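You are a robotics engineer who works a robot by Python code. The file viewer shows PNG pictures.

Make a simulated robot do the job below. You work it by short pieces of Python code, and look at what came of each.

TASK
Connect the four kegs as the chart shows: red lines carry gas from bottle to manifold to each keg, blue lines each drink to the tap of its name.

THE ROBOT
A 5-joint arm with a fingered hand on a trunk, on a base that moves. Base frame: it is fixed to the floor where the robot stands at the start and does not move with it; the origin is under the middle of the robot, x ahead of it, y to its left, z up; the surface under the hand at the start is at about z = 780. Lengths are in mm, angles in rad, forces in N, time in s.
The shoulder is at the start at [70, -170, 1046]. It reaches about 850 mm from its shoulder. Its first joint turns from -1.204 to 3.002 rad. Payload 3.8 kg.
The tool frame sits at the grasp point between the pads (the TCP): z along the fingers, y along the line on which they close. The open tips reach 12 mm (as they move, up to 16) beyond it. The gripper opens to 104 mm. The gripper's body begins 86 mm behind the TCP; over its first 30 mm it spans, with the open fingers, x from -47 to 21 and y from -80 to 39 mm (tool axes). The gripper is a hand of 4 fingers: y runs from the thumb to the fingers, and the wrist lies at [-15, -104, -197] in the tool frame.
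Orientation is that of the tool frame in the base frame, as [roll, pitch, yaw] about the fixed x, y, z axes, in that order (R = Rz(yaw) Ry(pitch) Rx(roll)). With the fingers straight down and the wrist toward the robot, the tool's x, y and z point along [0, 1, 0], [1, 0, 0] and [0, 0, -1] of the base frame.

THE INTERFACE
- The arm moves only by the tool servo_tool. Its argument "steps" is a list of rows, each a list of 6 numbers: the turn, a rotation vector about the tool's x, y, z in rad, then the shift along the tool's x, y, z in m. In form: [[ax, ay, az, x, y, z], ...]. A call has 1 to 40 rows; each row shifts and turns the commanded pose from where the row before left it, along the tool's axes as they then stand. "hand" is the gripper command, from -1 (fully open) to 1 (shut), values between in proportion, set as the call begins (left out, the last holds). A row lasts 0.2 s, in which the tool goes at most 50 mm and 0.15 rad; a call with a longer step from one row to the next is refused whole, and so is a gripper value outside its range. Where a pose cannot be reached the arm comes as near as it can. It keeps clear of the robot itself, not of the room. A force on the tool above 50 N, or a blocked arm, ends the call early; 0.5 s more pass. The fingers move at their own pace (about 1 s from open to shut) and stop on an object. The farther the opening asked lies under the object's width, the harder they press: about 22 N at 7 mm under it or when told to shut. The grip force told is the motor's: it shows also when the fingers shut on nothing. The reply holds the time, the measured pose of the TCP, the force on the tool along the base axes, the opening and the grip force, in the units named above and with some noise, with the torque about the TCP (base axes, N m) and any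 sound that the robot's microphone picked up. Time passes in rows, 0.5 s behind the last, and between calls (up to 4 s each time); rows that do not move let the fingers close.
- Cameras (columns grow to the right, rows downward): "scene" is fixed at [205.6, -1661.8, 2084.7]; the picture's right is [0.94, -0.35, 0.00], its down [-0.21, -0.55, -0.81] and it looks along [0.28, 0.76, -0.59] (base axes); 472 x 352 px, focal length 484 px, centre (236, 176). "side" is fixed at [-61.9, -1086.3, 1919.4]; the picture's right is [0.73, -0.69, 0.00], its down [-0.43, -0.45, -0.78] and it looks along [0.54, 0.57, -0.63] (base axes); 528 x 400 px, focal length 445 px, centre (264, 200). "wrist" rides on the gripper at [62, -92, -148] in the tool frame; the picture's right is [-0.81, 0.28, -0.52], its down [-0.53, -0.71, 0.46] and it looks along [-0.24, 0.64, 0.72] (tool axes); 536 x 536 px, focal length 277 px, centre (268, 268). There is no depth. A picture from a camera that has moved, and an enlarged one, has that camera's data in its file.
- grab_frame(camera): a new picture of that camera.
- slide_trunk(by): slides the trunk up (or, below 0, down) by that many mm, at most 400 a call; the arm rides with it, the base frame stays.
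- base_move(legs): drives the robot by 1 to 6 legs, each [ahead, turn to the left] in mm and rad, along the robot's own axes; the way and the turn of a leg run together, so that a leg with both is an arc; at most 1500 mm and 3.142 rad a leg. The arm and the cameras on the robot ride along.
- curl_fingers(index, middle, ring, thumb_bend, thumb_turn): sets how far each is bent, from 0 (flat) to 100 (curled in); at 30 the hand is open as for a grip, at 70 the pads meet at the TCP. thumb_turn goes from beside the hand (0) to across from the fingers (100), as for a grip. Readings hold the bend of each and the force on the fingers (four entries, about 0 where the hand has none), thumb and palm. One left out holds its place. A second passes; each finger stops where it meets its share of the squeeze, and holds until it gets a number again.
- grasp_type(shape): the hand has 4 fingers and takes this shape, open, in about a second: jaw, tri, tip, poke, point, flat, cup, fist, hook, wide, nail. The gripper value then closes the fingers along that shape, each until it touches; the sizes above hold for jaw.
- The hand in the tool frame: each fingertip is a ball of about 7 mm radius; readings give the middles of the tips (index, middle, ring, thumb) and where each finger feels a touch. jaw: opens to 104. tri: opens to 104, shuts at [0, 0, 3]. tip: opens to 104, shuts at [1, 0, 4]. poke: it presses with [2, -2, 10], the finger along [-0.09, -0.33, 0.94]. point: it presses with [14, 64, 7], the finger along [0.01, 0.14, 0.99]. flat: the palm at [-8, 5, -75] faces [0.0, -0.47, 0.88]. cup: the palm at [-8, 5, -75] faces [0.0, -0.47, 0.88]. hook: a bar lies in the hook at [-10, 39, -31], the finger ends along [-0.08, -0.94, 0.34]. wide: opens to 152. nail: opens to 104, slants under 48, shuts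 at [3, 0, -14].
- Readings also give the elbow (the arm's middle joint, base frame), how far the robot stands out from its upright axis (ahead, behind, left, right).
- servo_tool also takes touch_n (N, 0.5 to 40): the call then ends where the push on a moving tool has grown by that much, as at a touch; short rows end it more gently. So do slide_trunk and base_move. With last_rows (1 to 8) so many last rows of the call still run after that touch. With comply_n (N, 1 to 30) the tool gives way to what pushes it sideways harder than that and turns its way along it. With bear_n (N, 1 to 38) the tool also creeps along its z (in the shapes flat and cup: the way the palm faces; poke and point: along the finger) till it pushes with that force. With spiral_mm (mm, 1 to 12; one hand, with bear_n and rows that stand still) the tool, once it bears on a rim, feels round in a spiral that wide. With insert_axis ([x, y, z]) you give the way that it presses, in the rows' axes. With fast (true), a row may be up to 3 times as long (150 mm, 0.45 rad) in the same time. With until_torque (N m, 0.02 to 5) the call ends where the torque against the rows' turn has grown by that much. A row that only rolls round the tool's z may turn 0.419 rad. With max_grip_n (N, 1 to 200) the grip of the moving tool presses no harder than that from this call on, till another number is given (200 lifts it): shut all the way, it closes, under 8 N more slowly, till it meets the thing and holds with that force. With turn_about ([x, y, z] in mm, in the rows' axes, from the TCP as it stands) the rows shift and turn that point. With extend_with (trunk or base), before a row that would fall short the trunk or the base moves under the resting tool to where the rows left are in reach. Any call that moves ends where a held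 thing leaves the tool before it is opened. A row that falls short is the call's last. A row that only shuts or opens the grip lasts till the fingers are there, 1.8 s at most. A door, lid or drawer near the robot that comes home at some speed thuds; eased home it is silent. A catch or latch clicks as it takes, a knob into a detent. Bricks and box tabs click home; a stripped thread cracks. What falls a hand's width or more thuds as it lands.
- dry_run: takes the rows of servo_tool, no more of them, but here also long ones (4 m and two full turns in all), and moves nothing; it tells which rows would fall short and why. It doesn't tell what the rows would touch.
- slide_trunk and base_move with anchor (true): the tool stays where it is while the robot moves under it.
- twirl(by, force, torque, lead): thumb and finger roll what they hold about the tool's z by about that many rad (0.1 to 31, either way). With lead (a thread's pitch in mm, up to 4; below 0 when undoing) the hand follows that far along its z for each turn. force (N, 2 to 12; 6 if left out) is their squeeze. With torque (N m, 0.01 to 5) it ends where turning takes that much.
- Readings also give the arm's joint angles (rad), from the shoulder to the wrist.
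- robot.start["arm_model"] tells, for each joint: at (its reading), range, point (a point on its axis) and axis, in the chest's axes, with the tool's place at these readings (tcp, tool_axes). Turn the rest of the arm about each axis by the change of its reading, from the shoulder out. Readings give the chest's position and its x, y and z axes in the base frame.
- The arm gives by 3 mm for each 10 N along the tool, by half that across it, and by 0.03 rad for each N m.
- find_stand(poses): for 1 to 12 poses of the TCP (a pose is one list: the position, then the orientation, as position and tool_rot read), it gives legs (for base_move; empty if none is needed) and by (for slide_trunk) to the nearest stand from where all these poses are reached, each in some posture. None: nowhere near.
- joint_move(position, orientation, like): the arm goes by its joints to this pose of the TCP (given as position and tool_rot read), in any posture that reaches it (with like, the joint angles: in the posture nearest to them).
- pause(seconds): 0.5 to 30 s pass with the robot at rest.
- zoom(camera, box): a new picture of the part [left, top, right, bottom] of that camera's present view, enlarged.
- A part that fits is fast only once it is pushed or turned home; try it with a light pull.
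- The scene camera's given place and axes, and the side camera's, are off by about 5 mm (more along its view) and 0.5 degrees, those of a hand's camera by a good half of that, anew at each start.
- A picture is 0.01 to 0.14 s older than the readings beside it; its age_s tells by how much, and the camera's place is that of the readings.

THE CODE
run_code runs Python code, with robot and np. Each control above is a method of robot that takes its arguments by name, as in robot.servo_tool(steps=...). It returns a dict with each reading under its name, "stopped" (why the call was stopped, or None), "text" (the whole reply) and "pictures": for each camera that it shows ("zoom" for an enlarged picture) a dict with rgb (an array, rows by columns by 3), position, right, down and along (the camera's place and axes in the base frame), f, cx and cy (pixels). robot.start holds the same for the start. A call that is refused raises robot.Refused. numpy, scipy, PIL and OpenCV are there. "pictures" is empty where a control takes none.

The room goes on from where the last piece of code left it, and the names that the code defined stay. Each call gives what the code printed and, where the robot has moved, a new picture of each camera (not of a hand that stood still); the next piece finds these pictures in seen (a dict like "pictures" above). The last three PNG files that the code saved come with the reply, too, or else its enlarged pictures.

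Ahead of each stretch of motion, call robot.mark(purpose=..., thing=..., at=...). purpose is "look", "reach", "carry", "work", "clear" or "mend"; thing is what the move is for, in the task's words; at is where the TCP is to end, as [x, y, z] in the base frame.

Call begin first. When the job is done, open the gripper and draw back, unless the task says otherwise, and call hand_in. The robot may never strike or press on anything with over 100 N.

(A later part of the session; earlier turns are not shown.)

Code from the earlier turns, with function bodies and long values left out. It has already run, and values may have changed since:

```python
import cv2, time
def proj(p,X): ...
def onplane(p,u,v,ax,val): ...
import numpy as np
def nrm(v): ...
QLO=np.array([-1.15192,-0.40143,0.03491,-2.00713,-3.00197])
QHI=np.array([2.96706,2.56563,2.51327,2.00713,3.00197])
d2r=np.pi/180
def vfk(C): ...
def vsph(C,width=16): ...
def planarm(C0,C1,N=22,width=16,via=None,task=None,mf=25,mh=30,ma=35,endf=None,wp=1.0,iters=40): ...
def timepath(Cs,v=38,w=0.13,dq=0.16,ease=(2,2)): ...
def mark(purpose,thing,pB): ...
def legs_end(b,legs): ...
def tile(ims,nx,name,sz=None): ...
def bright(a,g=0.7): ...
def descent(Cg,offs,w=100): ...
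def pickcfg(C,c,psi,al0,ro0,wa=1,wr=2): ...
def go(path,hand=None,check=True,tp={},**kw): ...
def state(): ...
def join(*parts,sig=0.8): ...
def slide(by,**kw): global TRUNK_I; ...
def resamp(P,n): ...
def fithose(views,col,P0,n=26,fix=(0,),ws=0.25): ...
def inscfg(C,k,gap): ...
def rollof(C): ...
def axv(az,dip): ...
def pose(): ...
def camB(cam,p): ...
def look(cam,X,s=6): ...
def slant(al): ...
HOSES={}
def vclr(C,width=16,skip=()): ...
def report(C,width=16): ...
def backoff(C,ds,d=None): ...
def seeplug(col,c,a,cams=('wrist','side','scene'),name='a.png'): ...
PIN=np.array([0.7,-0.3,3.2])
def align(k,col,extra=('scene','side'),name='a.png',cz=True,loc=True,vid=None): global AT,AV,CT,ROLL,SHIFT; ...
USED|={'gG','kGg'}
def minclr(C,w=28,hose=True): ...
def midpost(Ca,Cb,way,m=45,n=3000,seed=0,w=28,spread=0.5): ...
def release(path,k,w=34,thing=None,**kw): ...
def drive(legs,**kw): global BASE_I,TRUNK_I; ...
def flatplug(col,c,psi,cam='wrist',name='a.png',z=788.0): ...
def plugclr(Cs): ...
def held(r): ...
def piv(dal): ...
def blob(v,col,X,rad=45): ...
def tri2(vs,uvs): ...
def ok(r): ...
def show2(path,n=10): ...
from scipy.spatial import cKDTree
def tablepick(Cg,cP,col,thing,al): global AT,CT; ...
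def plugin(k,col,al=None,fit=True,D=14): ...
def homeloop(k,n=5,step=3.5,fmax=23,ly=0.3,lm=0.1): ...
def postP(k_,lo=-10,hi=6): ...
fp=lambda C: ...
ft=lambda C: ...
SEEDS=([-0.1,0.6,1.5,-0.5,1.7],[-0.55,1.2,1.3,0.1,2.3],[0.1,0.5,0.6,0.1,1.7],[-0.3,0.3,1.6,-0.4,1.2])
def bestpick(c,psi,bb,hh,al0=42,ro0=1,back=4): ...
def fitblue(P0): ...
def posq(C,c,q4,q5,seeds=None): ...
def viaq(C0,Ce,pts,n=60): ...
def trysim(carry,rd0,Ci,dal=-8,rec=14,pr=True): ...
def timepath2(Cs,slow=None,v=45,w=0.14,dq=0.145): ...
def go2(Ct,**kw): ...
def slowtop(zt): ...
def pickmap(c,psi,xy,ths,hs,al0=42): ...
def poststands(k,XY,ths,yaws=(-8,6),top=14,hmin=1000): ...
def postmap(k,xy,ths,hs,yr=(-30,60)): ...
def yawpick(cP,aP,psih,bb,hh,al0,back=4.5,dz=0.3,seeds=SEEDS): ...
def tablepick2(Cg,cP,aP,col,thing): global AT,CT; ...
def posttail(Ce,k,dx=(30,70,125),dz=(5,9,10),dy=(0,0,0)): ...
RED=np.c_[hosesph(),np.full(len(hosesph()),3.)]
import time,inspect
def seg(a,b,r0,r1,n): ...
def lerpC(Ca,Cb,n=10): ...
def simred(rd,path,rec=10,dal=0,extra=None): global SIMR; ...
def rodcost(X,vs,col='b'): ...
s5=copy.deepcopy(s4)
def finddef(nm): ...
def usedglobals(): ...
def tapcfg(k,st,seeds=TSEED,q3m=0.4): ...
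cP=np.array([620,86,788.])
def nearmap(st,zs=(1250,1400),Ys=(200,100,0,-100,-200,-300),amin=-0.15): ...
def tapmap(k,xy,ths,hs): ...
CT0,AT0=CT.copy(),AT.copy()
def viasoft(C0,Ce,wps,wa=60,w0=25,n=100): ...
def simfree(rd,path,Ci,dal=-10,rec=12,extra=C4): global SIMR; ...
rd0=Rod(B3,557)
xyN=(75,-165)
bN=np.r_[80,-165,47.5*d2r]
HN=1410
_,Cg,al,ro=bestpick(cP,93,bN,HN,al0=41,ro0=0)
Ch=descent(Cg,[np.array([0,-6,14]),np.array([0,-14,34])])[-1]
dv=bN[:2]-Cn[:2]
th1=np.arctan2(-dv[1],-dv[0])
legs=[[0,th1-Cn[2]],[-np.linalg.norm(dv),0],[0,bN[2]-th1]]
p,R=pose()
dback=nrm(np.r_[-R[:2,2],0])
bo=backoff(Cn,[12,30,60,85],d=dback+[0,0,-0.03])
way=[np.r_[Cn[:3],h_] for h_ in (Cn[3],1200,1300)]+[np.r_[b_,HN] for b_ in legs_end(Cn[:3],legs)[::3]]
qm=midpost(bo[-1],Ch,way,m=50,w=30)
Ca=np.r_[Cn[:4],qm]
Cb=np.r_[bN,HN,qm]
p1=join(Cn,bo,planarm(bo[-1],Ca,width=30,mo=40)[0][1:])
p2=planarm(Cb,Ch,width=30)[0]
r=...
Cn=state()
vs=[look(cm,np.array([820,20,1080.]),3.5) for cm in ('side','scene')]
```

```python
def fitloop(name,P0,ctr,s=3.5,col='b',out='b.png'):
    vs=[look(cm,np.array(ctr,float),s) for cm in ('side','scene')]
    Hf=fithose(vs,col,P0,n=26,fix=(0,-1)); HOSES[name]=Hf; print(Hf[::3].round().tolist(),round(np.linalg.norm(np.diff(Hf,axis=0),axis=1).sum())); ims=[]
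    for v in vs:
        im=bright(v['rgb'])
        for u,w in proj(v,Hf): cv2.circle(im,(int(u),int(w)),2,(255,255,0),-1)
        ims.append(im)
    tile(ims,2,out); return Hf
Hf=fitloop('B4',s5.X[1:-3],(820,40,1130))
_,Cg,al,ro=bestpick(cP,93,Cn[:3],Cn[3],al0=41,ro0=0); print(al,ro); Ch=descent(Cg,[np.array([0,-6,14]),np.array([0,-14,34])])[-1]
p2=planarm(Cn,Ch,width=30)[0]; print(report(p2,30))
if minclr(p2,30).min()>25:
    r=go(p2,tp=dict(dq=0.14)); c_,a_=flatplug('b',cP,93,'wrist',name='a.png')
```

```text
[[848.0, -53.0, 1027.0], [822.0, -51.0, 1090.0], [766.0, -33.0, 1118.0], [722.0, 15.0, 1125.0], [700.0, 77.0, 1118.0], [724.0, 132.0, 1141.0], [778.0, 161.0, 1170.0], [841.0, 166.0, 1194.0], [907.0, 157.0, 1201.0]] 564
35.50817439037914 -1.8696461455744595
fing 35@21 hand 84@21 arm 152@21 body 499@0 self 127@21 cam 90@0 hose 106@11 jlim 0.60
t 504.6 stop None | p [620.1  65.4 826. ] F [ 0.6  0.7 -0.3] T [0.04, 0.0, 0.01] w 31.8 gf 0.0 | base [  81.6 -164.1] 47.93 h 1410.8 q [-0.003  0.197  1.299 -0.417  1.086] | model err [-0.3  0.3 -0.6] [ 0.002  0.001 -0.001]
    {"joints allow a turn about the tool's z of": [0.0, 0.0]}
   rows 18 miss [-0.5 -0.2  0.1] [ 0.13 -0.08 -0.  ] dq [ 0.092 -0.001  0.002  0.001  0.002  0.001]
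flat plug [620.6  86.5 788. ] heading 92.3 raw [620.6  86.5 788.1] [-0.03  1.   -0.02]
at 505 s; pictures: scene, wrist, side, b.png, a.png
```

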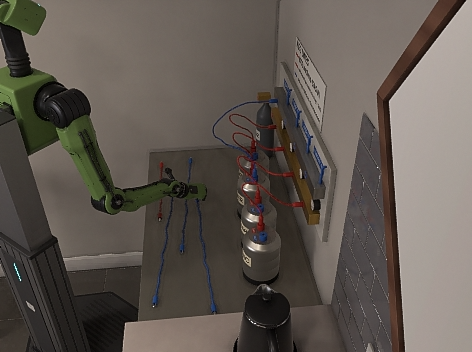

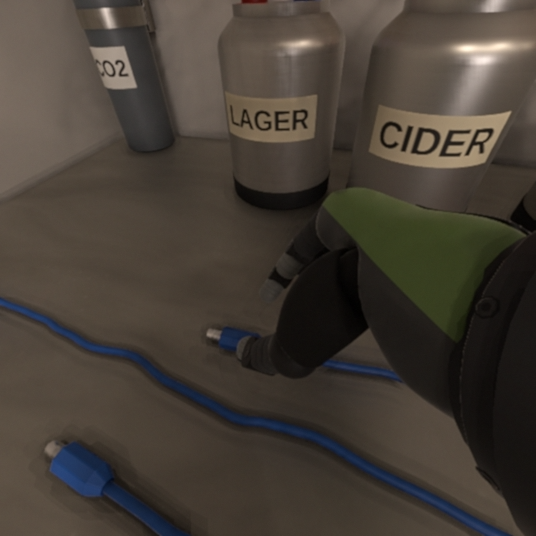

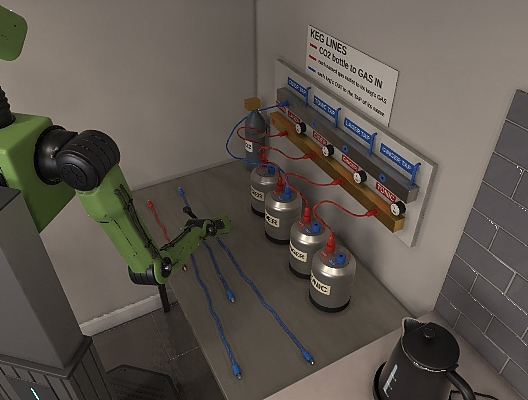

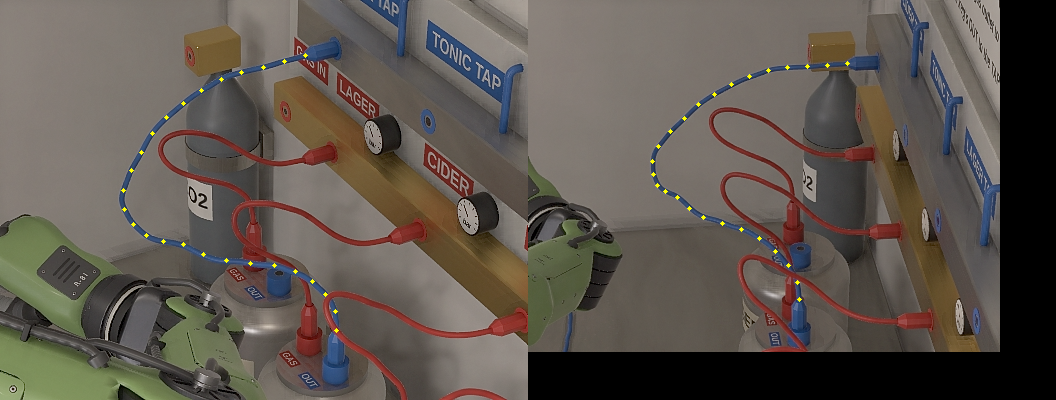

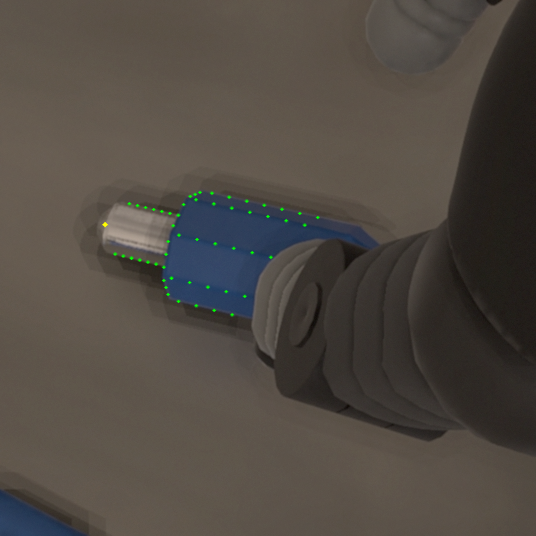

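```python
v=camB('wrist',seen['wrist'])
print([onplane(v,u,w,2,783.5).round(1).tolist() for u,w in ((130,355),(175,388),(245,420),(310,435),(400,480))])
cP,aP=c_.copy(),a_.copy(); psi=np.degrees(np.arctan2(aP[1],aP[0])); Cn=state()
Cg,al,ro,e,ey=pickcfg(Cn,np.r_[(cP-4.5*aP)[:2],789.3],psi*d2r,41,0,wa=1,wr=2.5); print(Cg[4:].round(2),al,ro)
p_,R_,Ph,rh=vsph(Cg[None],31)[:4]; low=Ph[0][Ph[0][:,2]-rh<790]; print((low[:,0]-rh[Ph[0][:,2]-rh<790]).min())
```

```text
[[586.9, 163.8, 783.5], [575.5, 116.9, 783.5], [571.4, 62.8, 783.5], [575.7, 21.7, 783.5], [569.3, -29.8, 783.5]]
[ 0.09  0.16  1.07 -0.29  1.06] 35.71039928106118 -1.2046060711735562
587.5832513279967
at 505 s; pictures: none, as the robot has not moved
```

```python
r=tablepick(Cg,cP,'b','the next blue line\'s plug, for the GINGER tap',al)
```

```text
fing 1@7 hand 49@7 arm 119@7 body 499@0 self 122@7 cam 90@0 hose 205@0 jlim 0.56
t 505.9 stop None | p [620.   77.5 792. ] F [ 0.3 -0.2 -0.3] T [0.0, 0.02, -0.02] w 31.8 gf 0.1 | base [  81.7 -164. ] 47.93 h 1410.8 q [ 0.082  0.162  1.084 -0.297  1.061] | model err [-0.8 -1.6 -1. ] [-0.    -0.001 -0.002]
    {"joints allow a turn about the tool's z of": [0.0, 0.0]}
   rows 5 miss [-1.2 -2.1  0.5] [-0.23 -0.14  0.09] dq [ 0.307 -0.004  0.001  0.01  -0.008 -0.004]
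rel [-0.5 -5.9  2.1] psi 93 al 35 ro -1
t 507.6 stop None | p [620.1  77.3 792.1] F [0.9 0.5 0.2] T [-0.02, 0.04, -0.04] w 10.9 gf 10.1 | base [  81.7 -164.1] 47.93 h 1410.8 q [ 0.082  0.162  1.086 -0.298  1.061] | model err [-1.  -2.1 -1.6] [-0.001  0.    -0.002]
    {'mean force': [0.04, -0.06, 0.17], 'touch': [[2.9, 6.9, 3.7], None, None, [0.2, -8.6, 3.0]], "joints allow a turn about the tool's z of": [0.0, 0.0]}
in hand [ 3.4 -0.4  8.5] slant 40.7 yaw -5.9 roll -1 score 0.92 pinch mid -1.2
[ 3.7 -0.9  7.7] pinch beyond axis -1.5 back 5.2
[11.6, 0.1, 0.0, 0.0, 12.2, 0.0] [5.1, 11.4, 4.3] [-0.7, -14.4, 2.7]
at 508 s; pictures: scene, wrist, side, a.png
```

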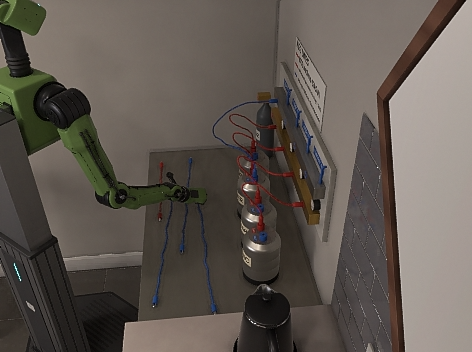

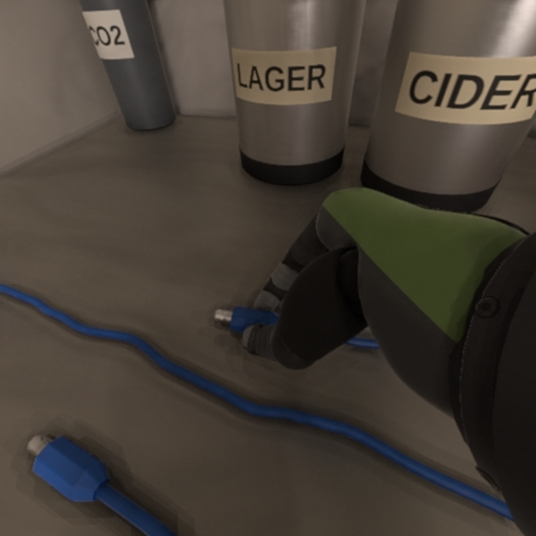

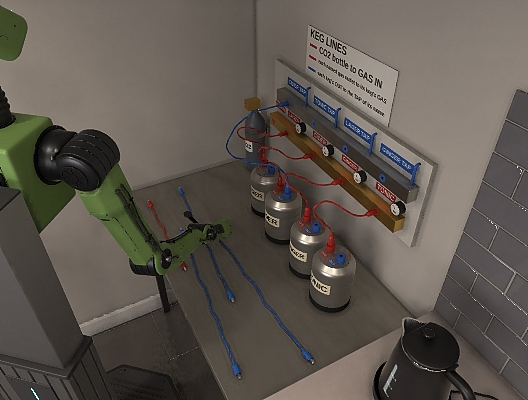

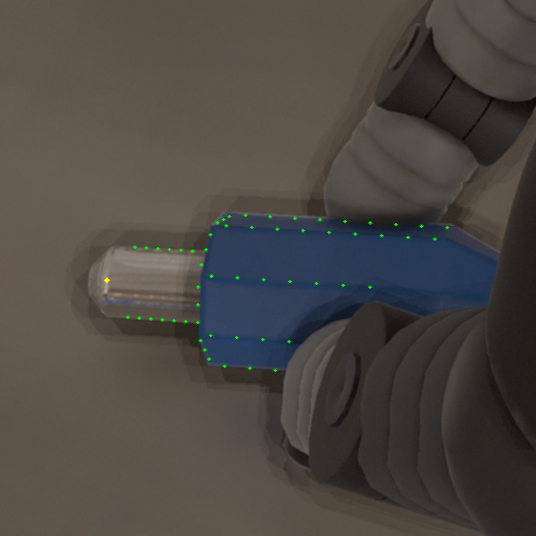

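```python
CT=np.array([3.6,-0.6,8.0]); AT=slant(38); CT0,AT0=CT.copy(),AT.copy(); Cn=state(); k='tG'
C4=np.c_[resamp(HOSES['B4'],80),np.full(80,3.)]
CT,AT=piv(-7); o=tapcfg(k,Cn[:4]); Ci,e=inscfg(o[1],k,-14); Ce,e2=inscfg(Ci,k,25); print(Ci[4:].round(2),Ce[4:].round(2),rollof(Ci),rollof(Ce),report(np.array([Ci,Ce]),12))
CT,AT=CT0,AT0
wps=[((622,108,930),axv(90,-25)),((624,120,1130),axv(80,-45)),((632,105,1320),axv(60,-55)),((672,50,1425),axv(35,-55)),((745,-70,1395),axv(28,-40)),((815,-205,1320),axv(18,-22)),((872,-318,1238),axv(5,-7))]
carry=viasoft(Cn,Ce,wps); show2(carry,12); print(report(carry[5:],12))
s1,fr=simfree(rd0,carry,Ci,extra=C4,rec=16); print(s1.X[::4].round().tolist()); print([round(cKDTree(C4[:,:3]).query(f[0])[0].min()) for f in fr],[round(cKDTree(RED[:,:3]).query(f[0])[0].min()) for f in fr])
Ct=timepath2(carry,slowtop(1425)); print(len(Ct))
```

```text
[ 0.7   1.03  1.   -1.61  1.93] [ 0.47  1.08  1.27 -1.77  2.01] 0.7728442667928975 -8.349272941810465 fing 13@0 hand 72@0 arm 130@0 body 500@0 self 246@1 cam 90@1 hose 102@1 jlim 0.23
[620.  86. 788.] [-0.04  1.   -0.04] [ 0.08  0.16  1.09 -0.3   1.06] y [1.   0.04 0.02] clr 2
[623. 106. 907.] [-0.03  0.94  0.33] [-0.06  0.2   1.4  -0.11  1.3 ] y [ 0.99 -0.02  0.15] clr 105
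[ 622.  114. 1028.] [-0.04  0.8   0.6 ] [-0.12  0.27  1.68 -0.11  1.56] y [ 0.99 -0.05  0.14] clr 83
[ 624.  121. 1146.] [-0.    0.66  0.75] [-0.09  0.35  1.94 -0.29  1.84] y [ 1.   -0.06  0.05] clr 53
[ 625.  117. 1265.] [0.08 0.53 0.84] [ 0.01  0.46  2.19 -0.58  2.13] y [ 1.   -0.07 -0.06] clr 105
[ 650.   83. 1380.] [0.23 0.37 0.9 ] [ 0.18  0.69  2.35 -0.9   2.57] y [ 0.97 -0.13 -0.2 ] clr 105
[ 695.   19. 1439.] [0.38 0.26 0.89] [ 0.31  0.92  2.42 -1.27  2.82] y [ 0.89 -0.36 -0.28] clr 105
[ 739.  -54. 1405.] [0.56 0.33 0.76] [ 0.31  1.04  2.41 -1.65  2.71] y [ 0.69 -0.69 -0.21] clr 105
[ 779. -137. 1358.] [0.73 0.36 0.57] [ 0.21  1.19  2.3  -1.85  2.61] y [ 0.45 -0.89 -0.01] clr 105
[ 824. -220. 1308.] [0.86 0.3  0.4 ] [ 0.06  1.3   2.09 -1.88  2.57] y [ 0.24 -0.95  0.19] clr 105
[ 868. -312. 1241.] [0.97 0.13 0.2 ] [ 0.04  1.25  1.76 -1.83  2.43] y [ 0.07 -0.96  0.29] clr 96
[ 910. -355. 1203.] [ 0.99 -0.02 -0.12] [ 0.47  1.08  1.27 -1.77  2.01] y [-0.   -0.99  0.15] clr 52
fing 52@94 hand 96@0 arm 141@0 body 500@0 self 125@0 cam 90@49 hose 25@19 jlim 0.09
tq y [-0.1   0.06  0.08  0.08  0.09  0.08  0.06  0.05  0.08  0.16  0.18  0.25  0.31  0.33  0.31  0.46] 
   |tq| [0.1  0.06 0.08 0.09 0.09 0.08 0.07 0.09 0.15 0.21 0.18 0.25 0.32 0.35 0.33 0.46]
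   free end [ 709. -134.  792.] heading 108 dip 16 [(645, -465, 790), (644, -411, 790), (642, -341, 790), (639, -275, 788), (635, -207, 784), (630, -119, 783), (648, 42, 801), (682, -21, 806), (697, -65, 783), (697, -64, 783), (696, -64, 783), (696, -63, 784), (697, -76, 784), (699, -100, 785)]
[[948.0, -355.0, 1203.0], [881.0, -356.0, 1185.0], [840.0, -356.0, 1132.0], [814.0, -352.0, 1070.0], [795.0, -339.0, 1006.0], [778.0, -317.0, 945.0], [762.0, -285.0, 888.0], [744.0, -239.0, 841.0], [725.0, -184.0, 809.0], [705.0, -121.0, 788.0]]
[330, 262, 185, 118, 79, 78, 82, 78, 56, 53, 112, 162, 206, 246, 266, 275] [285, 268, 235, 189, 164, 171, 170, 157, 133, 95, 104, 70, 81, 27, 15, 14]
41
at 508 s; pictures: none, as the robot has not moved
```

```python
print(plugclr(carry[10:]))
mark('carry','the blue line\'s plug to the GINGER tap',vfk(Ce)[0][0])
r=go2(Ct)
if r is not None and held(r): CT,AT=piv(-12); ps=align(k,'b')
```

```text
(np.float64(22.0), np.float64(69.0))
t 516.4 stop None | p [ 903.7 -355.8 1207.2] F [-0.2  0.  -0.4] T [-0.01, -0.02, -0.03] w 10.2 gf 9.9 | base [  81.9 -164.1] 47.93 h 1410.8 q [ 0.473  1.077  1.265 -1.772  2.016] | model err [-0.  -0.8 -0.5] [-0.     0.001  0.001]
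    {'touch': [[1.3, 7.4, 4.5], None, None, [0.8, -8.2, 2.8]], "joints allow a turn about the tool's z of": [0.0, 0.0]}
   rows 40 dq [ 0.782 -0.    -0.    -0.003  0.002  0.006]
holes ['tG', 'kTo'] tool shift [-0.8  0.4 -0.4] rot [-0.0007  0.0014  0.0004] res 0.1
hole: wrist [0.2 0.1 0.1] 0.66 | wrist only tip [-25.   -1.1   1.7] score 0.97 | depth by 43 points: -0.2 profile 3 5 9 7 8 23 31 17 7 5 3 4 5
in hand [ 4.7 -0.7  6.6] slant 28.1 yaw 2.5 mid -1.1 | tip - hole [-25.   -0.9   1.9] axis [ 0.997 -0.043  0.058]
at 517 s; pictures: scene, wrist, side, a.png
```

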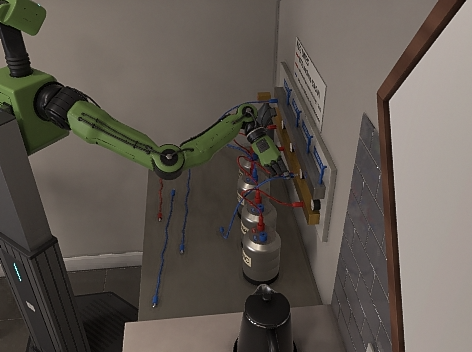

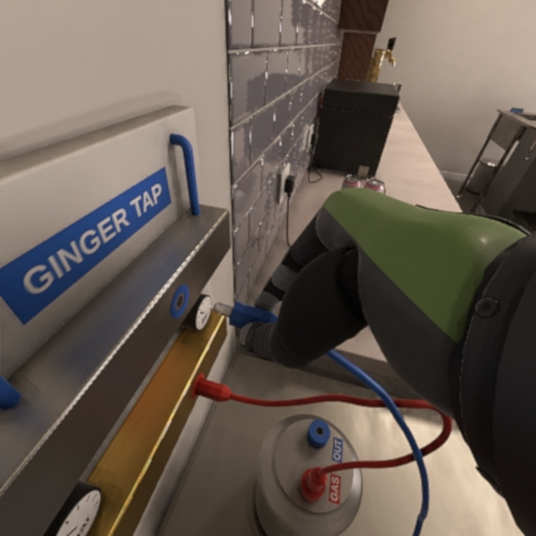

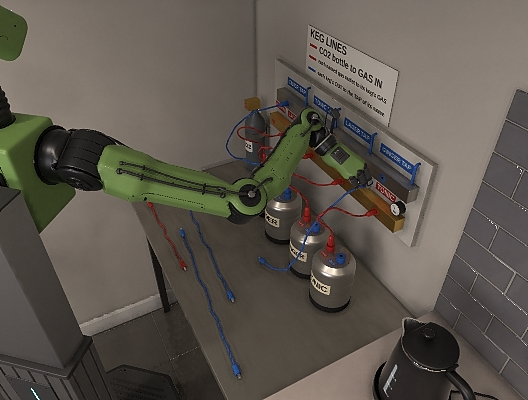

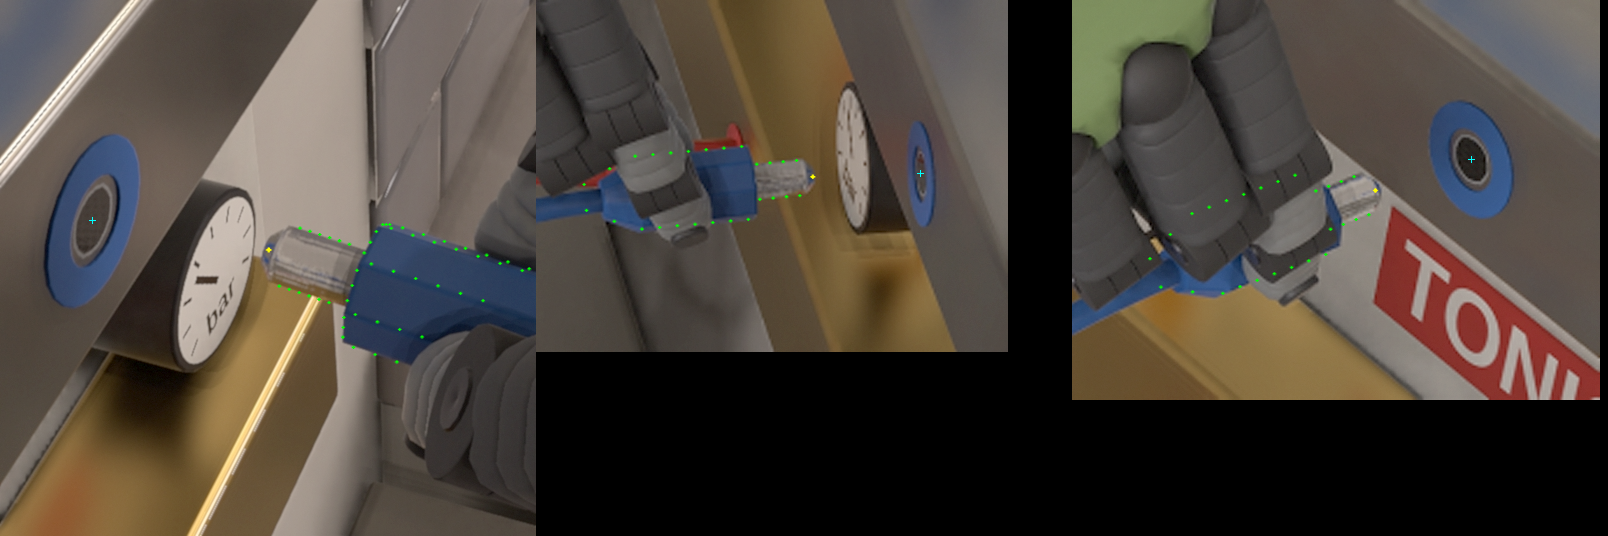

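```python
r=plugin(k,'b',33,fit=False); print(USED)
```

```text
fing 28@5 hand 84@5 arm 150@5 body 500@0 self 245@1 cam 90@0 hose 102@0 jlim 0.24
t 518.9 stop None | p [ 925.4 -355.7 1204. ] F [-0.3  0.8  0.3] T [-0.01, 0.02, -0.04] w 11.3 gf 9.5 | base [  81.8 -164.2] 47.93 h 1410.8 q [ 0.515  1.066  1.182 -1.651  1.983] | model err [-0.5 -0.4 -0.4] [-0.001  0.    -0.001]
    {'touch': [[0.8, 6.6, 4.2], None, None, [1.4, -8.7, 2.5]], "joints allow a turn about the tool's z of": [0.0, 0.0]}
in hand [ 4.2 -0.5  7.4] slant 27.2 yaw 1.7 score 0.97 tip - hole [-2.9  1.1 -1.1] axis [0.995 0.026 0.095]
t 523.2 stop None | p [ 933.9 -356.9 1209.5] F [-2.1 -1.4 -0.9] T [0.02, 0.0, -0.06] w 10.3 gf 21.7 | base [  80.  -164.6] 47.92 h 1410.6 q [ 0.606  1.052  1.1   -1.63   1.955] | model err [ 0.5 -0.3 -0.1] [ 0.    -0.001 -0.002]
    {'touch': [[2.6, 6.3, 3.6], None, None, [0.8, -7.7, 2.2]], "joints allow a turn about the tool's z of": [0.0, 0.0]}
in hand [ 2.7 -0.5  7. ] slant 37.4 yaw -0.8 score 0.94 tip - hole [ 4.5  0.4 -1.2] axis [ 0.995  0.033 -0.091]
depth 4.5 push 2.1 side(y) 1.3 side(m) 1.0 | moment about m 18 about y 37
m shift 1.8
t 525.4 stop stopped in row 8: the force on the tool changed by as much as was asked; the commanded pose now lies on the row's line, as far along as the tool got | p [ 940.6 -356.5 1208.6] F [-9.7  0.5 -0.5] T [0.01, 0.04, -0.03] w 10.1 gf 21.8 | base [  78.  -163.4] 47.95 h 1410.6 q [ 0.684  1.035  1.011 -1.599  1.93 ] | model err [ 1.1 -1.3  1.5] [ 0.    -0.002  0.   ]
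    {'touch': [[1.0, 6.7, 4.0], None, None, [-0.2, -7.6, 1.7]], "joints allow a turn about the tool's z of": [0.0, 0.0], 'stopped in row 8': "the force on the tool changed by as much as was asked; the commanded pose now lies on the row's line, as far along as the tool got"}
heard None depth 11.9 push 9.7 side(y) -0.6 side(m) 0.5 | moment about m 50 about y 8
{'gT', 'kLg', 'kGg', 'tC', 'kCo', 'gL', 'kTg', 'gG', 'gC', 'kCg'}
at 526 s; pictures: scene, wrist, side, a1.png, a2.png, a.png
```

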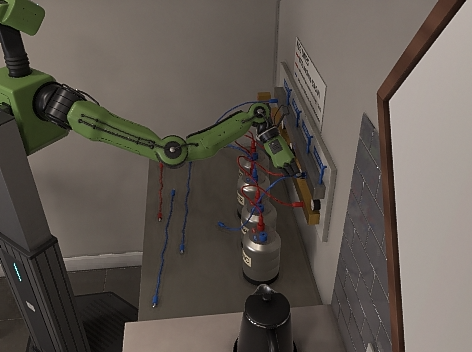

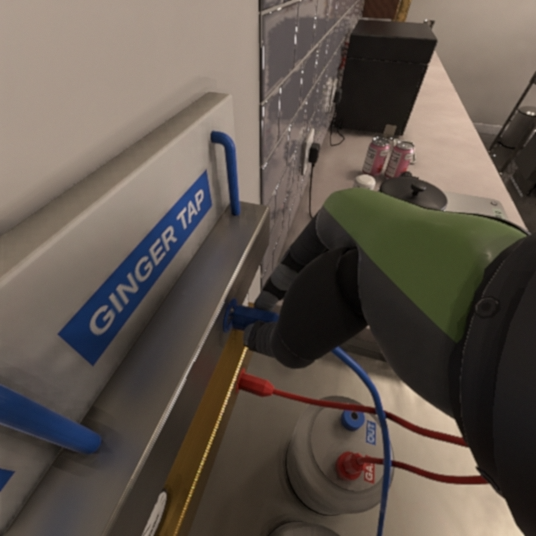

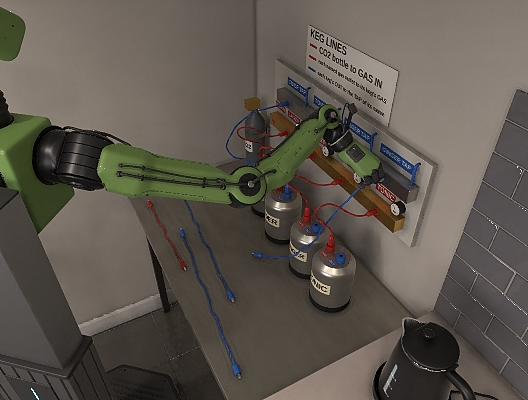

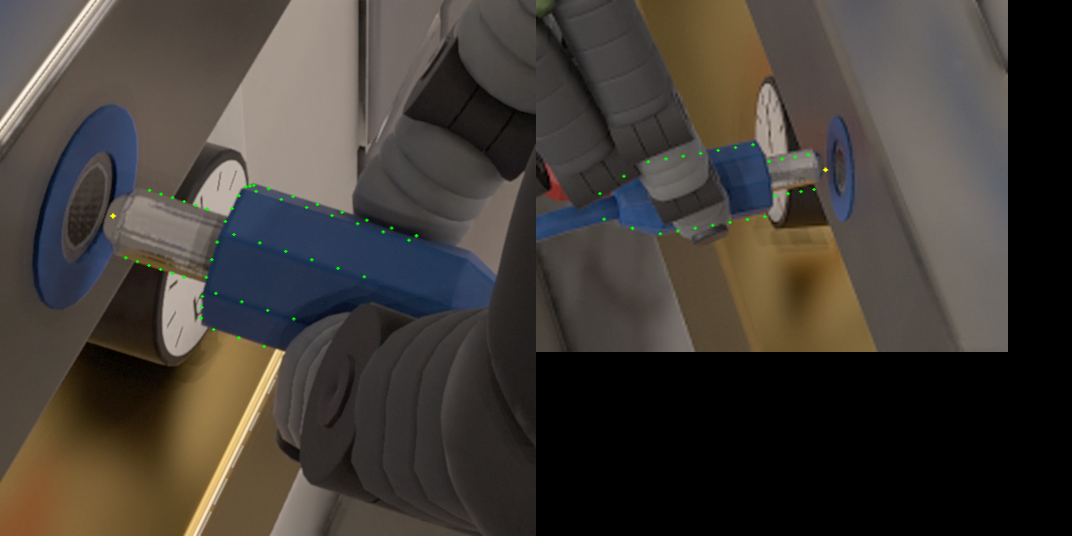

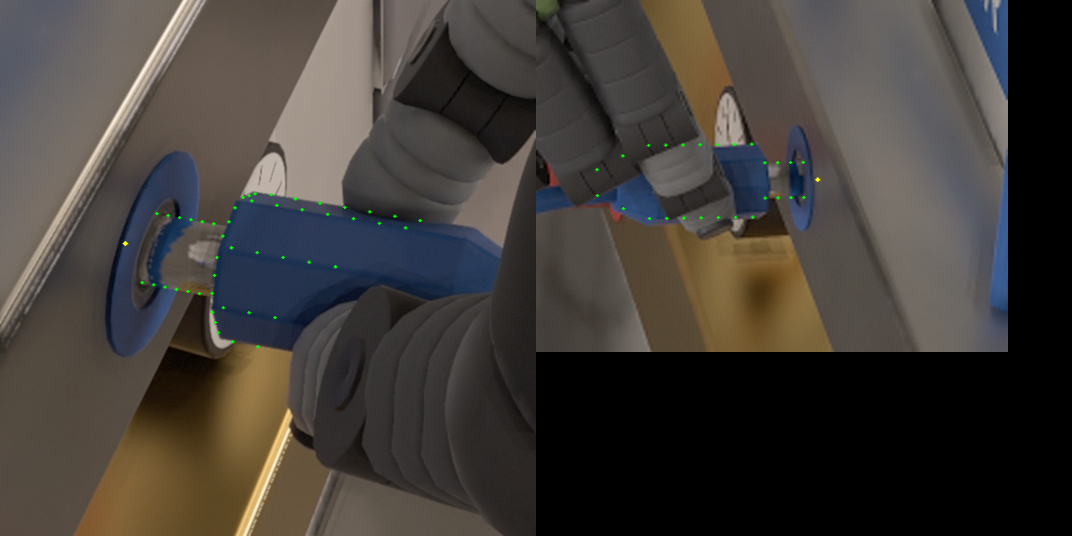

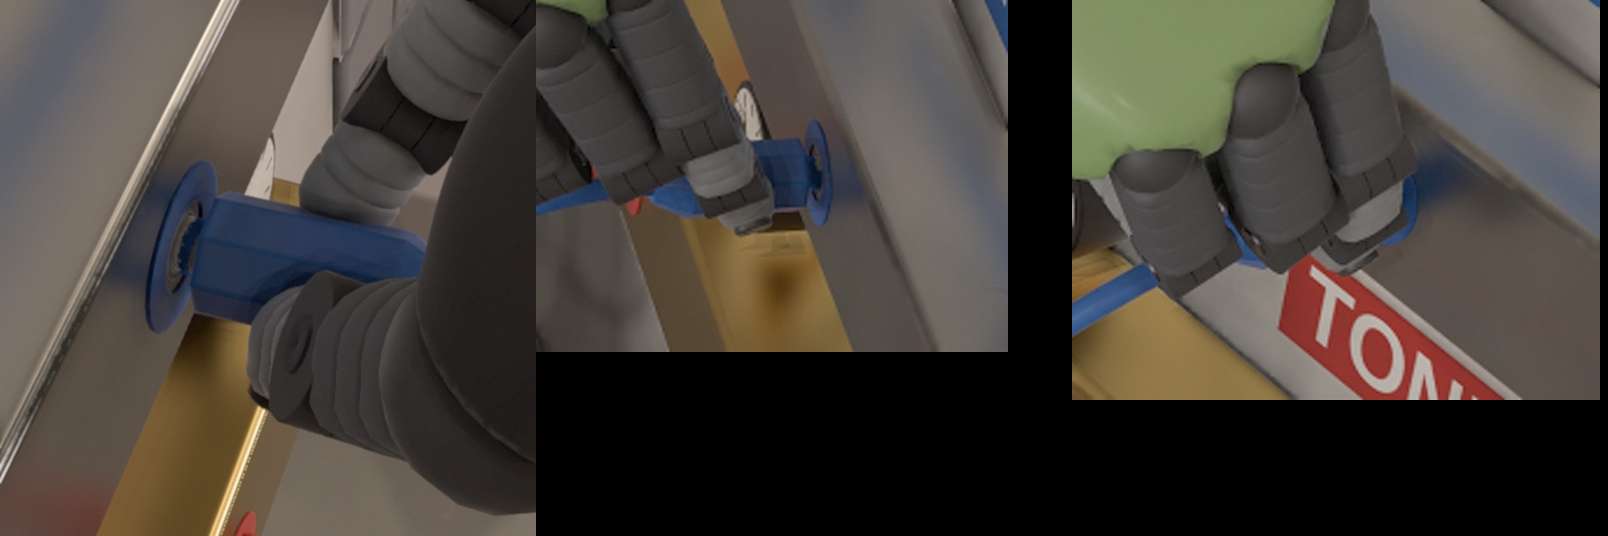

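```python
r=homeloop(k,n=3,step=4.0,fmax=21); print(USED)
```

```text
t 527.2 stop None | p [ 942.5 -356.1 1208.9] F [-15.1  -2.3  -1.1] T [0.01, 0.07, -0.11] w 10.1 gf 22.0 | base [  76.8 -163.3] 47.91 h 1410.9 q [ 0.717  1.026  0.979 -1.59   1.918] | model err [ 1.7 -3.1  2.3] [-0.002 -0.005 -0.002]
    {'touch': [[1.1, 8.0, 4.4], None, None, [-1.4, -8.4, 1.8]], "joints allow a turn about the tool's z of": [0.0, 0.0]}
   dy -1.4 dm 0.2 heard None depth 14.3 push 15.1 side(y) 2.2 side(m) 1.1 | moment about m 40 about y 6
t 528.0 stop None | p [ 946.4 -354.1 1208.2] F [-13.3  -3.2  -2.5] T [0.02, 0.0, -0.06] w 9.7 gf 22.6 | base [  77.9 -164.3] 47.92 h 1411.8 q [ 0.742  1.023  0.955 -1.583  1.913] | model err [ 2.1 -0.5 -0.5] [ 0.    -0.002  0.001]
    {'touch': [[1.0, 8.5, 3.7], None, None, [0.0, -7.5, 2.0]], "joints allow a turn about the tool's z of": [0.0, 0.0], 'heard': 'snap'}
   dy -1.1 dm 0.1 heard snap depth 17.1 push 13.3 side(y) 3.2 side(m) 2.4 | moment about m -34 about y 99
t 529.8 stop None | p [ 942.7 -353.2 1206.8] F [ 5.6 -0.8  0.1] T [0.0, -0.05, 0.1] w 9.9 gf 22.2 | base [  83.1 -163.9] 47.97 h 1409.9 q [ 0.658  1.038  1.045 -1.611  1.934] | model err [ 0.8 -0.  -0.2] [0.002 0.001 0.   ]
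    {'touch': [[0.8, 7.7, 4.0], None, None, [2.7, -7.4, 3.8]], "joints allow a turn about the tool's z of": [0.0, 0.0]}
pull 5.6 depth 10.7 None
{'gT', 'kLg', 'kGg', 'tC', 'kCo', 'gL', 'kTg', 'gG', 'gC', 'tG', 'kCg'}
at 530 s; pictures: scene, wrist, side, a.png
```

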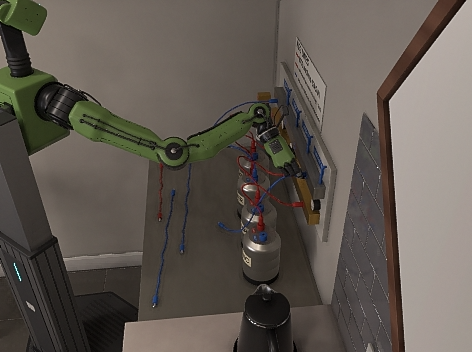

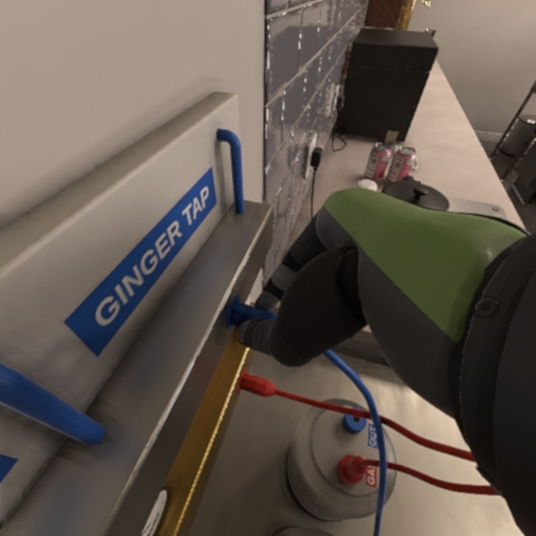

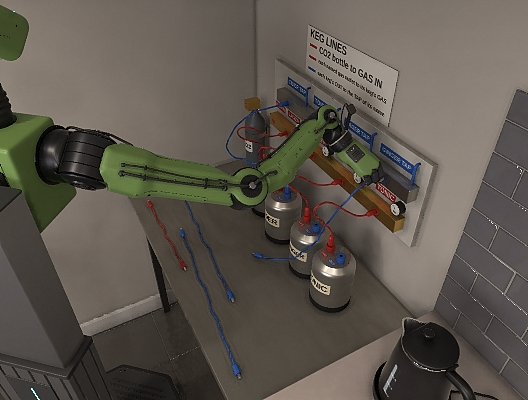

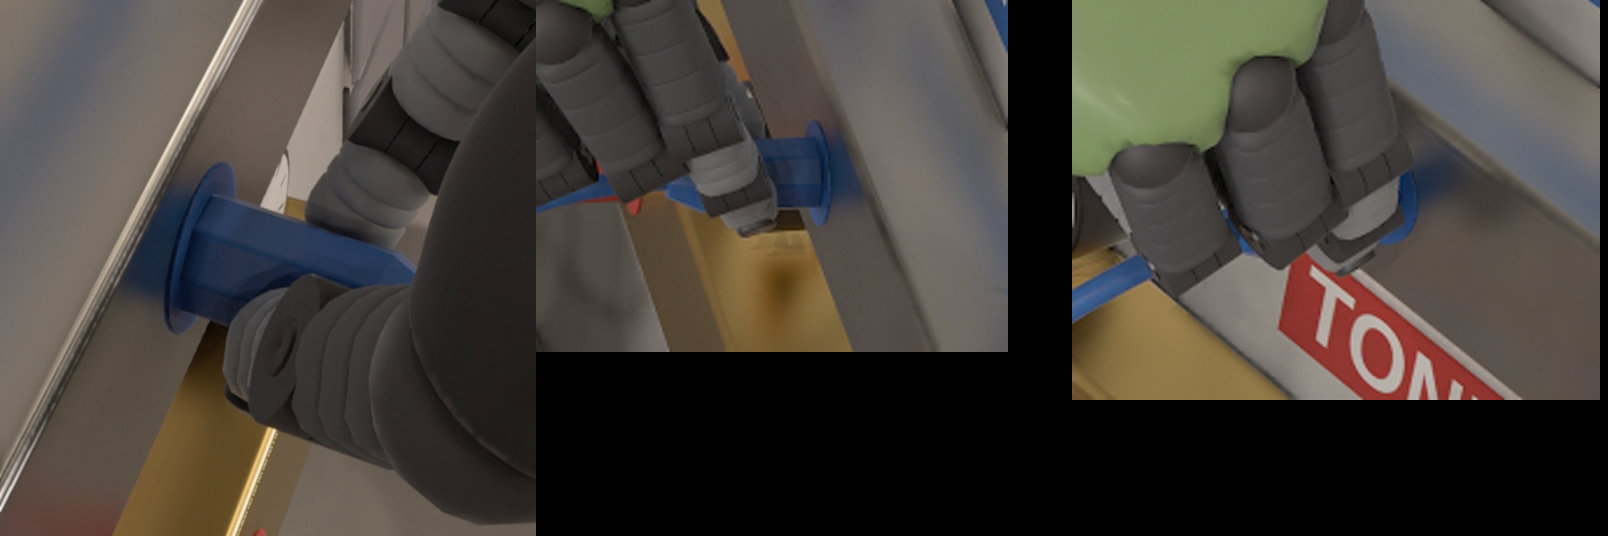

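```python
SHIFT=np.zeros(3)
vS=camB('side',seen['side']); vC=camB('scene',seen['scene']); X=tri2([vS,vC],[(257,255),(222,226)]); print(X)
vs=[look(cm,X,7) for cm in ('side','scene')]
c_=tri2(vs,[blob(v,'b',X,40) for v in vs]); print(c_)
cP,aP=seeplug('b',c_,nrm([-0.6,0.75,-0.25]),cams=('side','scene'),name='a0.png')
vs=[look(cm,np.array([780,-250,950.]),3.2) for cm in ('side','scene')]; tile([cv2.resize(bright(v['rgb']),None,fx=1.5,fy=1.5) for v in vs],2,'a1.png')
```

```text
[713.87125314 -79.79638484 772.68110032]
[ 709.09193672 -101.48710718  794.46859899]
plug at [ 709.2 -100.8  794.5] axis [-0.373  0.885 -0.279] heading 112.9 dip 16.2 mask fit [ 708.2 -100.8  794.9]
at 530 s; pictures: a0.png, a1.png
```

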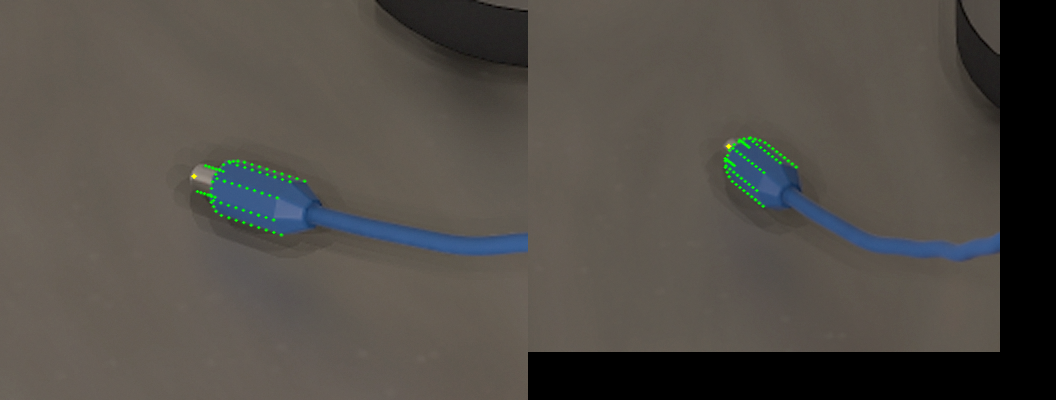

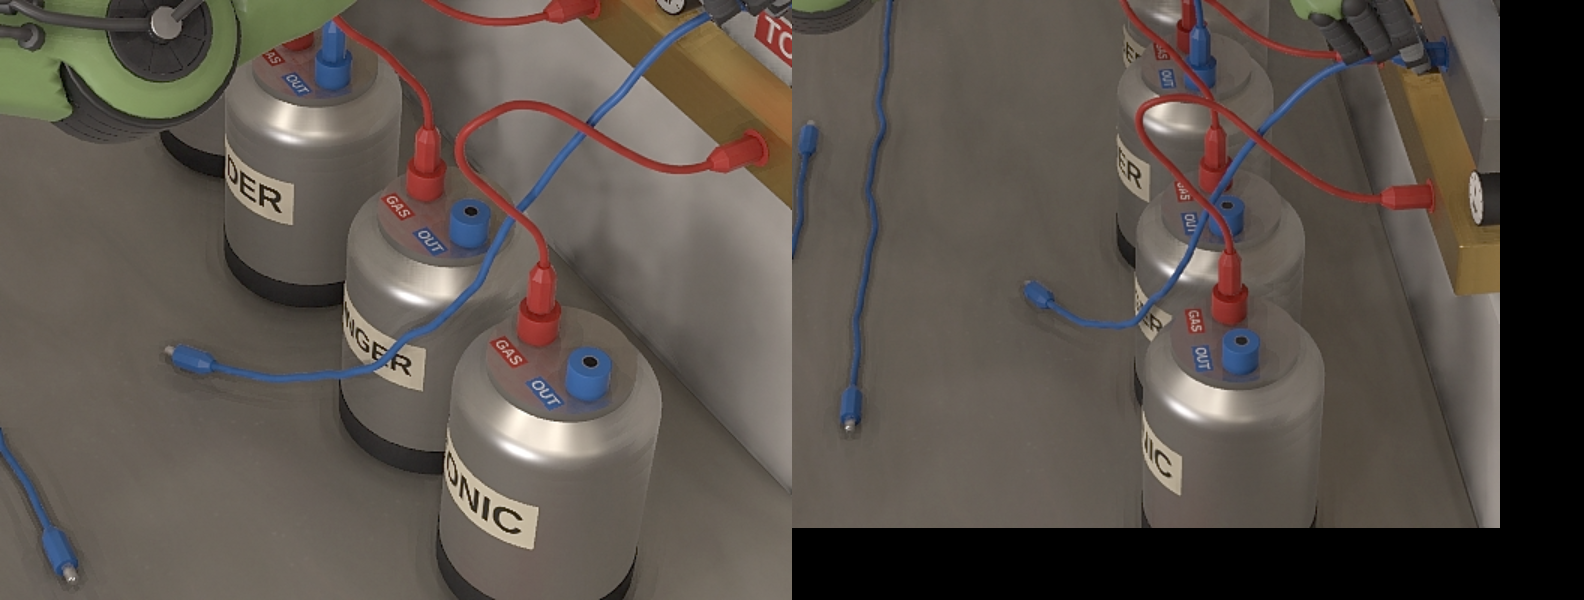

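```python
cP=np.array([709.0,-100.8,793.0]); aP=axv(113,16); Cn=state()
def ypmap(cP,aP,xy,ths,hs,psis,al0=28,dz=-0.8):
    print('     '+''.join('%16d'%h_ for h_ in hs))
    for th in ths:
        s='%4d '%th
        for hh in hs:
            o=[]
            for ps_ in psis:
                b_=yawpick(cP,aP,ps_,np.r_[xy,th*d2r],hh,al0,dz=dz)
                if b_ and b_[0]<12 and vclr(b_[1],28)['self'].min()>100:
                    c_=vclr(b_[1],28); o.append((b_[0]+0.35*abs(ps_-np.degrees(np.arctan2(aP[1],aP[0]))),'p%d %.0f/%.0f c%.0f'%(ps_,b_[2],b_[3],min(c_['hand'].min(),c_['arm'].min(),c_['hose'].min()))))
            s+='%16s'%(min(o)[1] if o else '.')
        print(s)
t0=time.time(); ypmap(cP,aP,Cn[:2],(36,42,48,54,60,66),(1050,1110,1170,1230,1290,1350,1410),(103,113)); print(time.time()-t0)
```

```text
1050            1110            1170            1230            1290            1350            1410
  36    p113 20/1 c23               .               .               .               .               .               .
  42                .   p113 21/2 c22               .               .               .               .               .
  48                .               .               .               .               .               .               .
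  54                .               .               .  p103 34/-4 c20               .               .               .
  60                .               .               .               .  p103 31/-2 c21               .               .
  66                .               .               .               .   p113 26/4 c14  p103 29/-1 c21  p103 26/-5 c27
12.784445762634277
at 530 s; pictures: none, as the robot has not moved
```

```python
ypmap(cP,aP,Cn[:2],(27,28.5,30,32,34),(940,960,980,1000,1020,1040),(103,108,113),al0=24)
CT,AT=PIN+4*slant(38),slant(38); postmap('kGo',Cn[:2],[27,28,29,30,31,32],[940,970,1000,1030,1060],yr=(-25,25))
b_=yawpick(cP,aP,113,np.r_[Cn[:2],36*d2r],1050,24,dz=-0.8); print(b_[1][4:].round(2),report(b_[1],28))
```

```text
940             960             980            1000            1020            1040
  27                .               .               .               .               .               .
  28                .               .               .               .               .               .
  30                .               .               .               .               .               .
  32   p113 27/-0 c17   p113 24/0 c19               .               .               .               .
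  34    p113 35/-0 c9  p113 31/-0 c12  p113 28/-0 c16   p113 24/0 c19   p113 20/0 c23   p108 20/1 c25
                940           970          1000          1030          1060
  27              .             .      -7>-8 c6     -8>-11 c5    -10>-14 c4
  28       -4>-4 c5      -4>-4 c4      -4>-5 c4      -5>-7 c6     -6>-10 c6
  29       -1>-1 c0     -1>-0 c-1     -0>-1 c-2     -1>-3 c-1      -2>-6 c1
  30        1>3 c-5       3>3 c-7       3>3 c-8       3>2 c-8      2>-1 c-6
  31       4>6 c-10      6>7 c-12      7>7 c-13      7>7 c-14      7>5 c-13
  32       7>9 c-14     9>11 c-17    10>11 c-19    11>11 c-20    11>10 c-20
[ 0.51  0.36  1.98 -1.87  0.06] fing 5@0 hand 53@0 arm -41@0 body 228@0 self 161@0 cam 90@0 hose 143@0 jlim 0.14
at 530 s; pictures: none, as the robot has not moved
```

```python
def allpick(cP,aP,psih,st,al0,back=4.5,dz=-0.8):
    c=cP-back*aP+[0,0,dz]; out=[]
    for s in SEEDS:
        C,al,ro,e,ey=pickcfg(np.r_[st,s],c,psih*d2r,al0,0,wa=1,wr=2)
        if e>0.3 or abs(ey)>0.5 or (C[4:]<QLO+0.13).any() or (C[4:]>QHI-0.13).any() or C[6]<0.25: continue
        if not any(np.abs(C-o[0]).max()<0.05 for o in out): out.append((C,al,ro))
    return out
for th,hh,ps_ in ((32,960,113),(34,1000,113),(36,1050,113),(36,1030,113),(42,1110,113),(42,1090,113),(47.9,1170,113),(47.9,1150,108),(54,1230,103),(60,1290,103),(66,1410,103)):
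    for C,al,ro in allpick(cP,aP,ps_,np.r_[Cn[:2],th*d2r,hh],25): print(th,hh,ps_,C[4:].round(2),'%.0f/%.0f'%(al,ro),report(C,28))
```

```text
32 960 113 [-0.58  2.42  1.85  0.07  2.83] 24/0 fing 5@0 hand 19@0 arm 87@0 body 182@0 self 220@0 cam 90@0 hose 129@0 jlim 0.15
34 1000 113 [-0.65  2.33  1.87 -0.01  2.76] 24/0 fing 5@0 hand 19@0 arm 87@0 body 199@0 self 229@0 cam 90@0 hose 129@0 jlim 0.23
36 1050 113 [ 0.51  0.36  1.98 -1.87  0.06] -16/-1 fing 5@0 hand 53@0 arm -41@0 body 228@0 self 161@0 cam 90@0 hose 143@0 jlim 0.14
36 1030 113 [-0.69  2.25  1.87 -0.06  2.7 ] 24/0 fing 5@0 hand 19@0 arm 87@0 body 216@0 self 237@0 cam 90@0 hose 129@0 jlim 0.30
42 1110 113 [-0.83  2.08  1.84 -0.19  2.56] 20/1 fing 5@0 hand 23@0 arm 89@0 body 269@0 self 251@0 cam 90@0 hose 128@0 jlim 0.32
42 1110 113 [ 0.27  0.51  2.   -1.69  0.24] -20/-3 fing 5@0 hand 56@0 arm 1@0 body 269@0 self 175@0 cam 90@0 hose 145@0 jlim 0.32
42 1090 113 [-0.73  1.94  1.83 -0.1   2.51] 28/-0 fing 5@0 hand 16@0 arm 81@0 body 255@0 self 259@0 cam 90@0 hose 131@0 jlim 0.42
42 1090 113 [ 0.32  0.51  2.02 -1.76  0.21] -20/-3 fing 5@0 hand 56@0 arm -14@0 body 255@0 self 176@0 cam 90@0 hose 145@0 jlim 0.25
47.9 1170 113 [-0.55  1.27  1.75 -0.12  1.86] 31/-15 fing -0@0 hand 23@0 arm 89@0 body 316@0 self 260@0 cam 90@0 hose 146@0 jlim 0.60
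47.9 1170 113 [-0.95  1.99  1.8  -0.28  2.5 ] 15/3 fing 4@0 hand 27@0 arm 93@0 body 316@0 self 259@0 cam 90@0 hose 126@0 jlim 0.20
47.9 1170 113 [ 0.01  0.67  1.98 -1.44  0.53] -19/-7 fing 3@0 hand 63@0 arm 69@0 body 316@0 self 194@0 cam 90@0 hose 150@0 jlim 0.53
47.9 1150 108 [-0.75  1.67  1.79 -0.17  2.39] 30/-0 fing 5@0 hand 16@0 arm 86@0 body 301@0 self 272@0 cam 90@0 hose 138@0 jlim 0.40
47.9 1150 108 [ 0.06  0.67  2.01 -1.56  0.57] -18/-7 fing 3@0 hand 60@0 arm 51@0 body 301@0 self 194@0 cam 90@0 hose 150@0 jlim 0.45
54 1230 103 [-0.63  1.21  1.67 -0.21  2.04] 32/-5 fing 3@0 hand 22@0 arm 103@0 body 367@0 self 253@0 cam 90@0 hose 144@0 jlim 0.52
60 1290 103 [-0.64  1.07  1.51 -0.18  1.95] 29/-3 fing 4@0 hand 23@0 arm 100@0 body 421@0 self 239@0 cam 90@0 hose 143@0 jlim 0.51
66 1410 103 [-0.39  0.73  1.02  0.02  1.57] 24/-5 fing 3@0 hand 29@0 arm 107@0 body 485@0 self 200@0 cam 90@0 hose 144@0 jlim 0.76
at 530 s; pictures: none, as the robot has not moved
```

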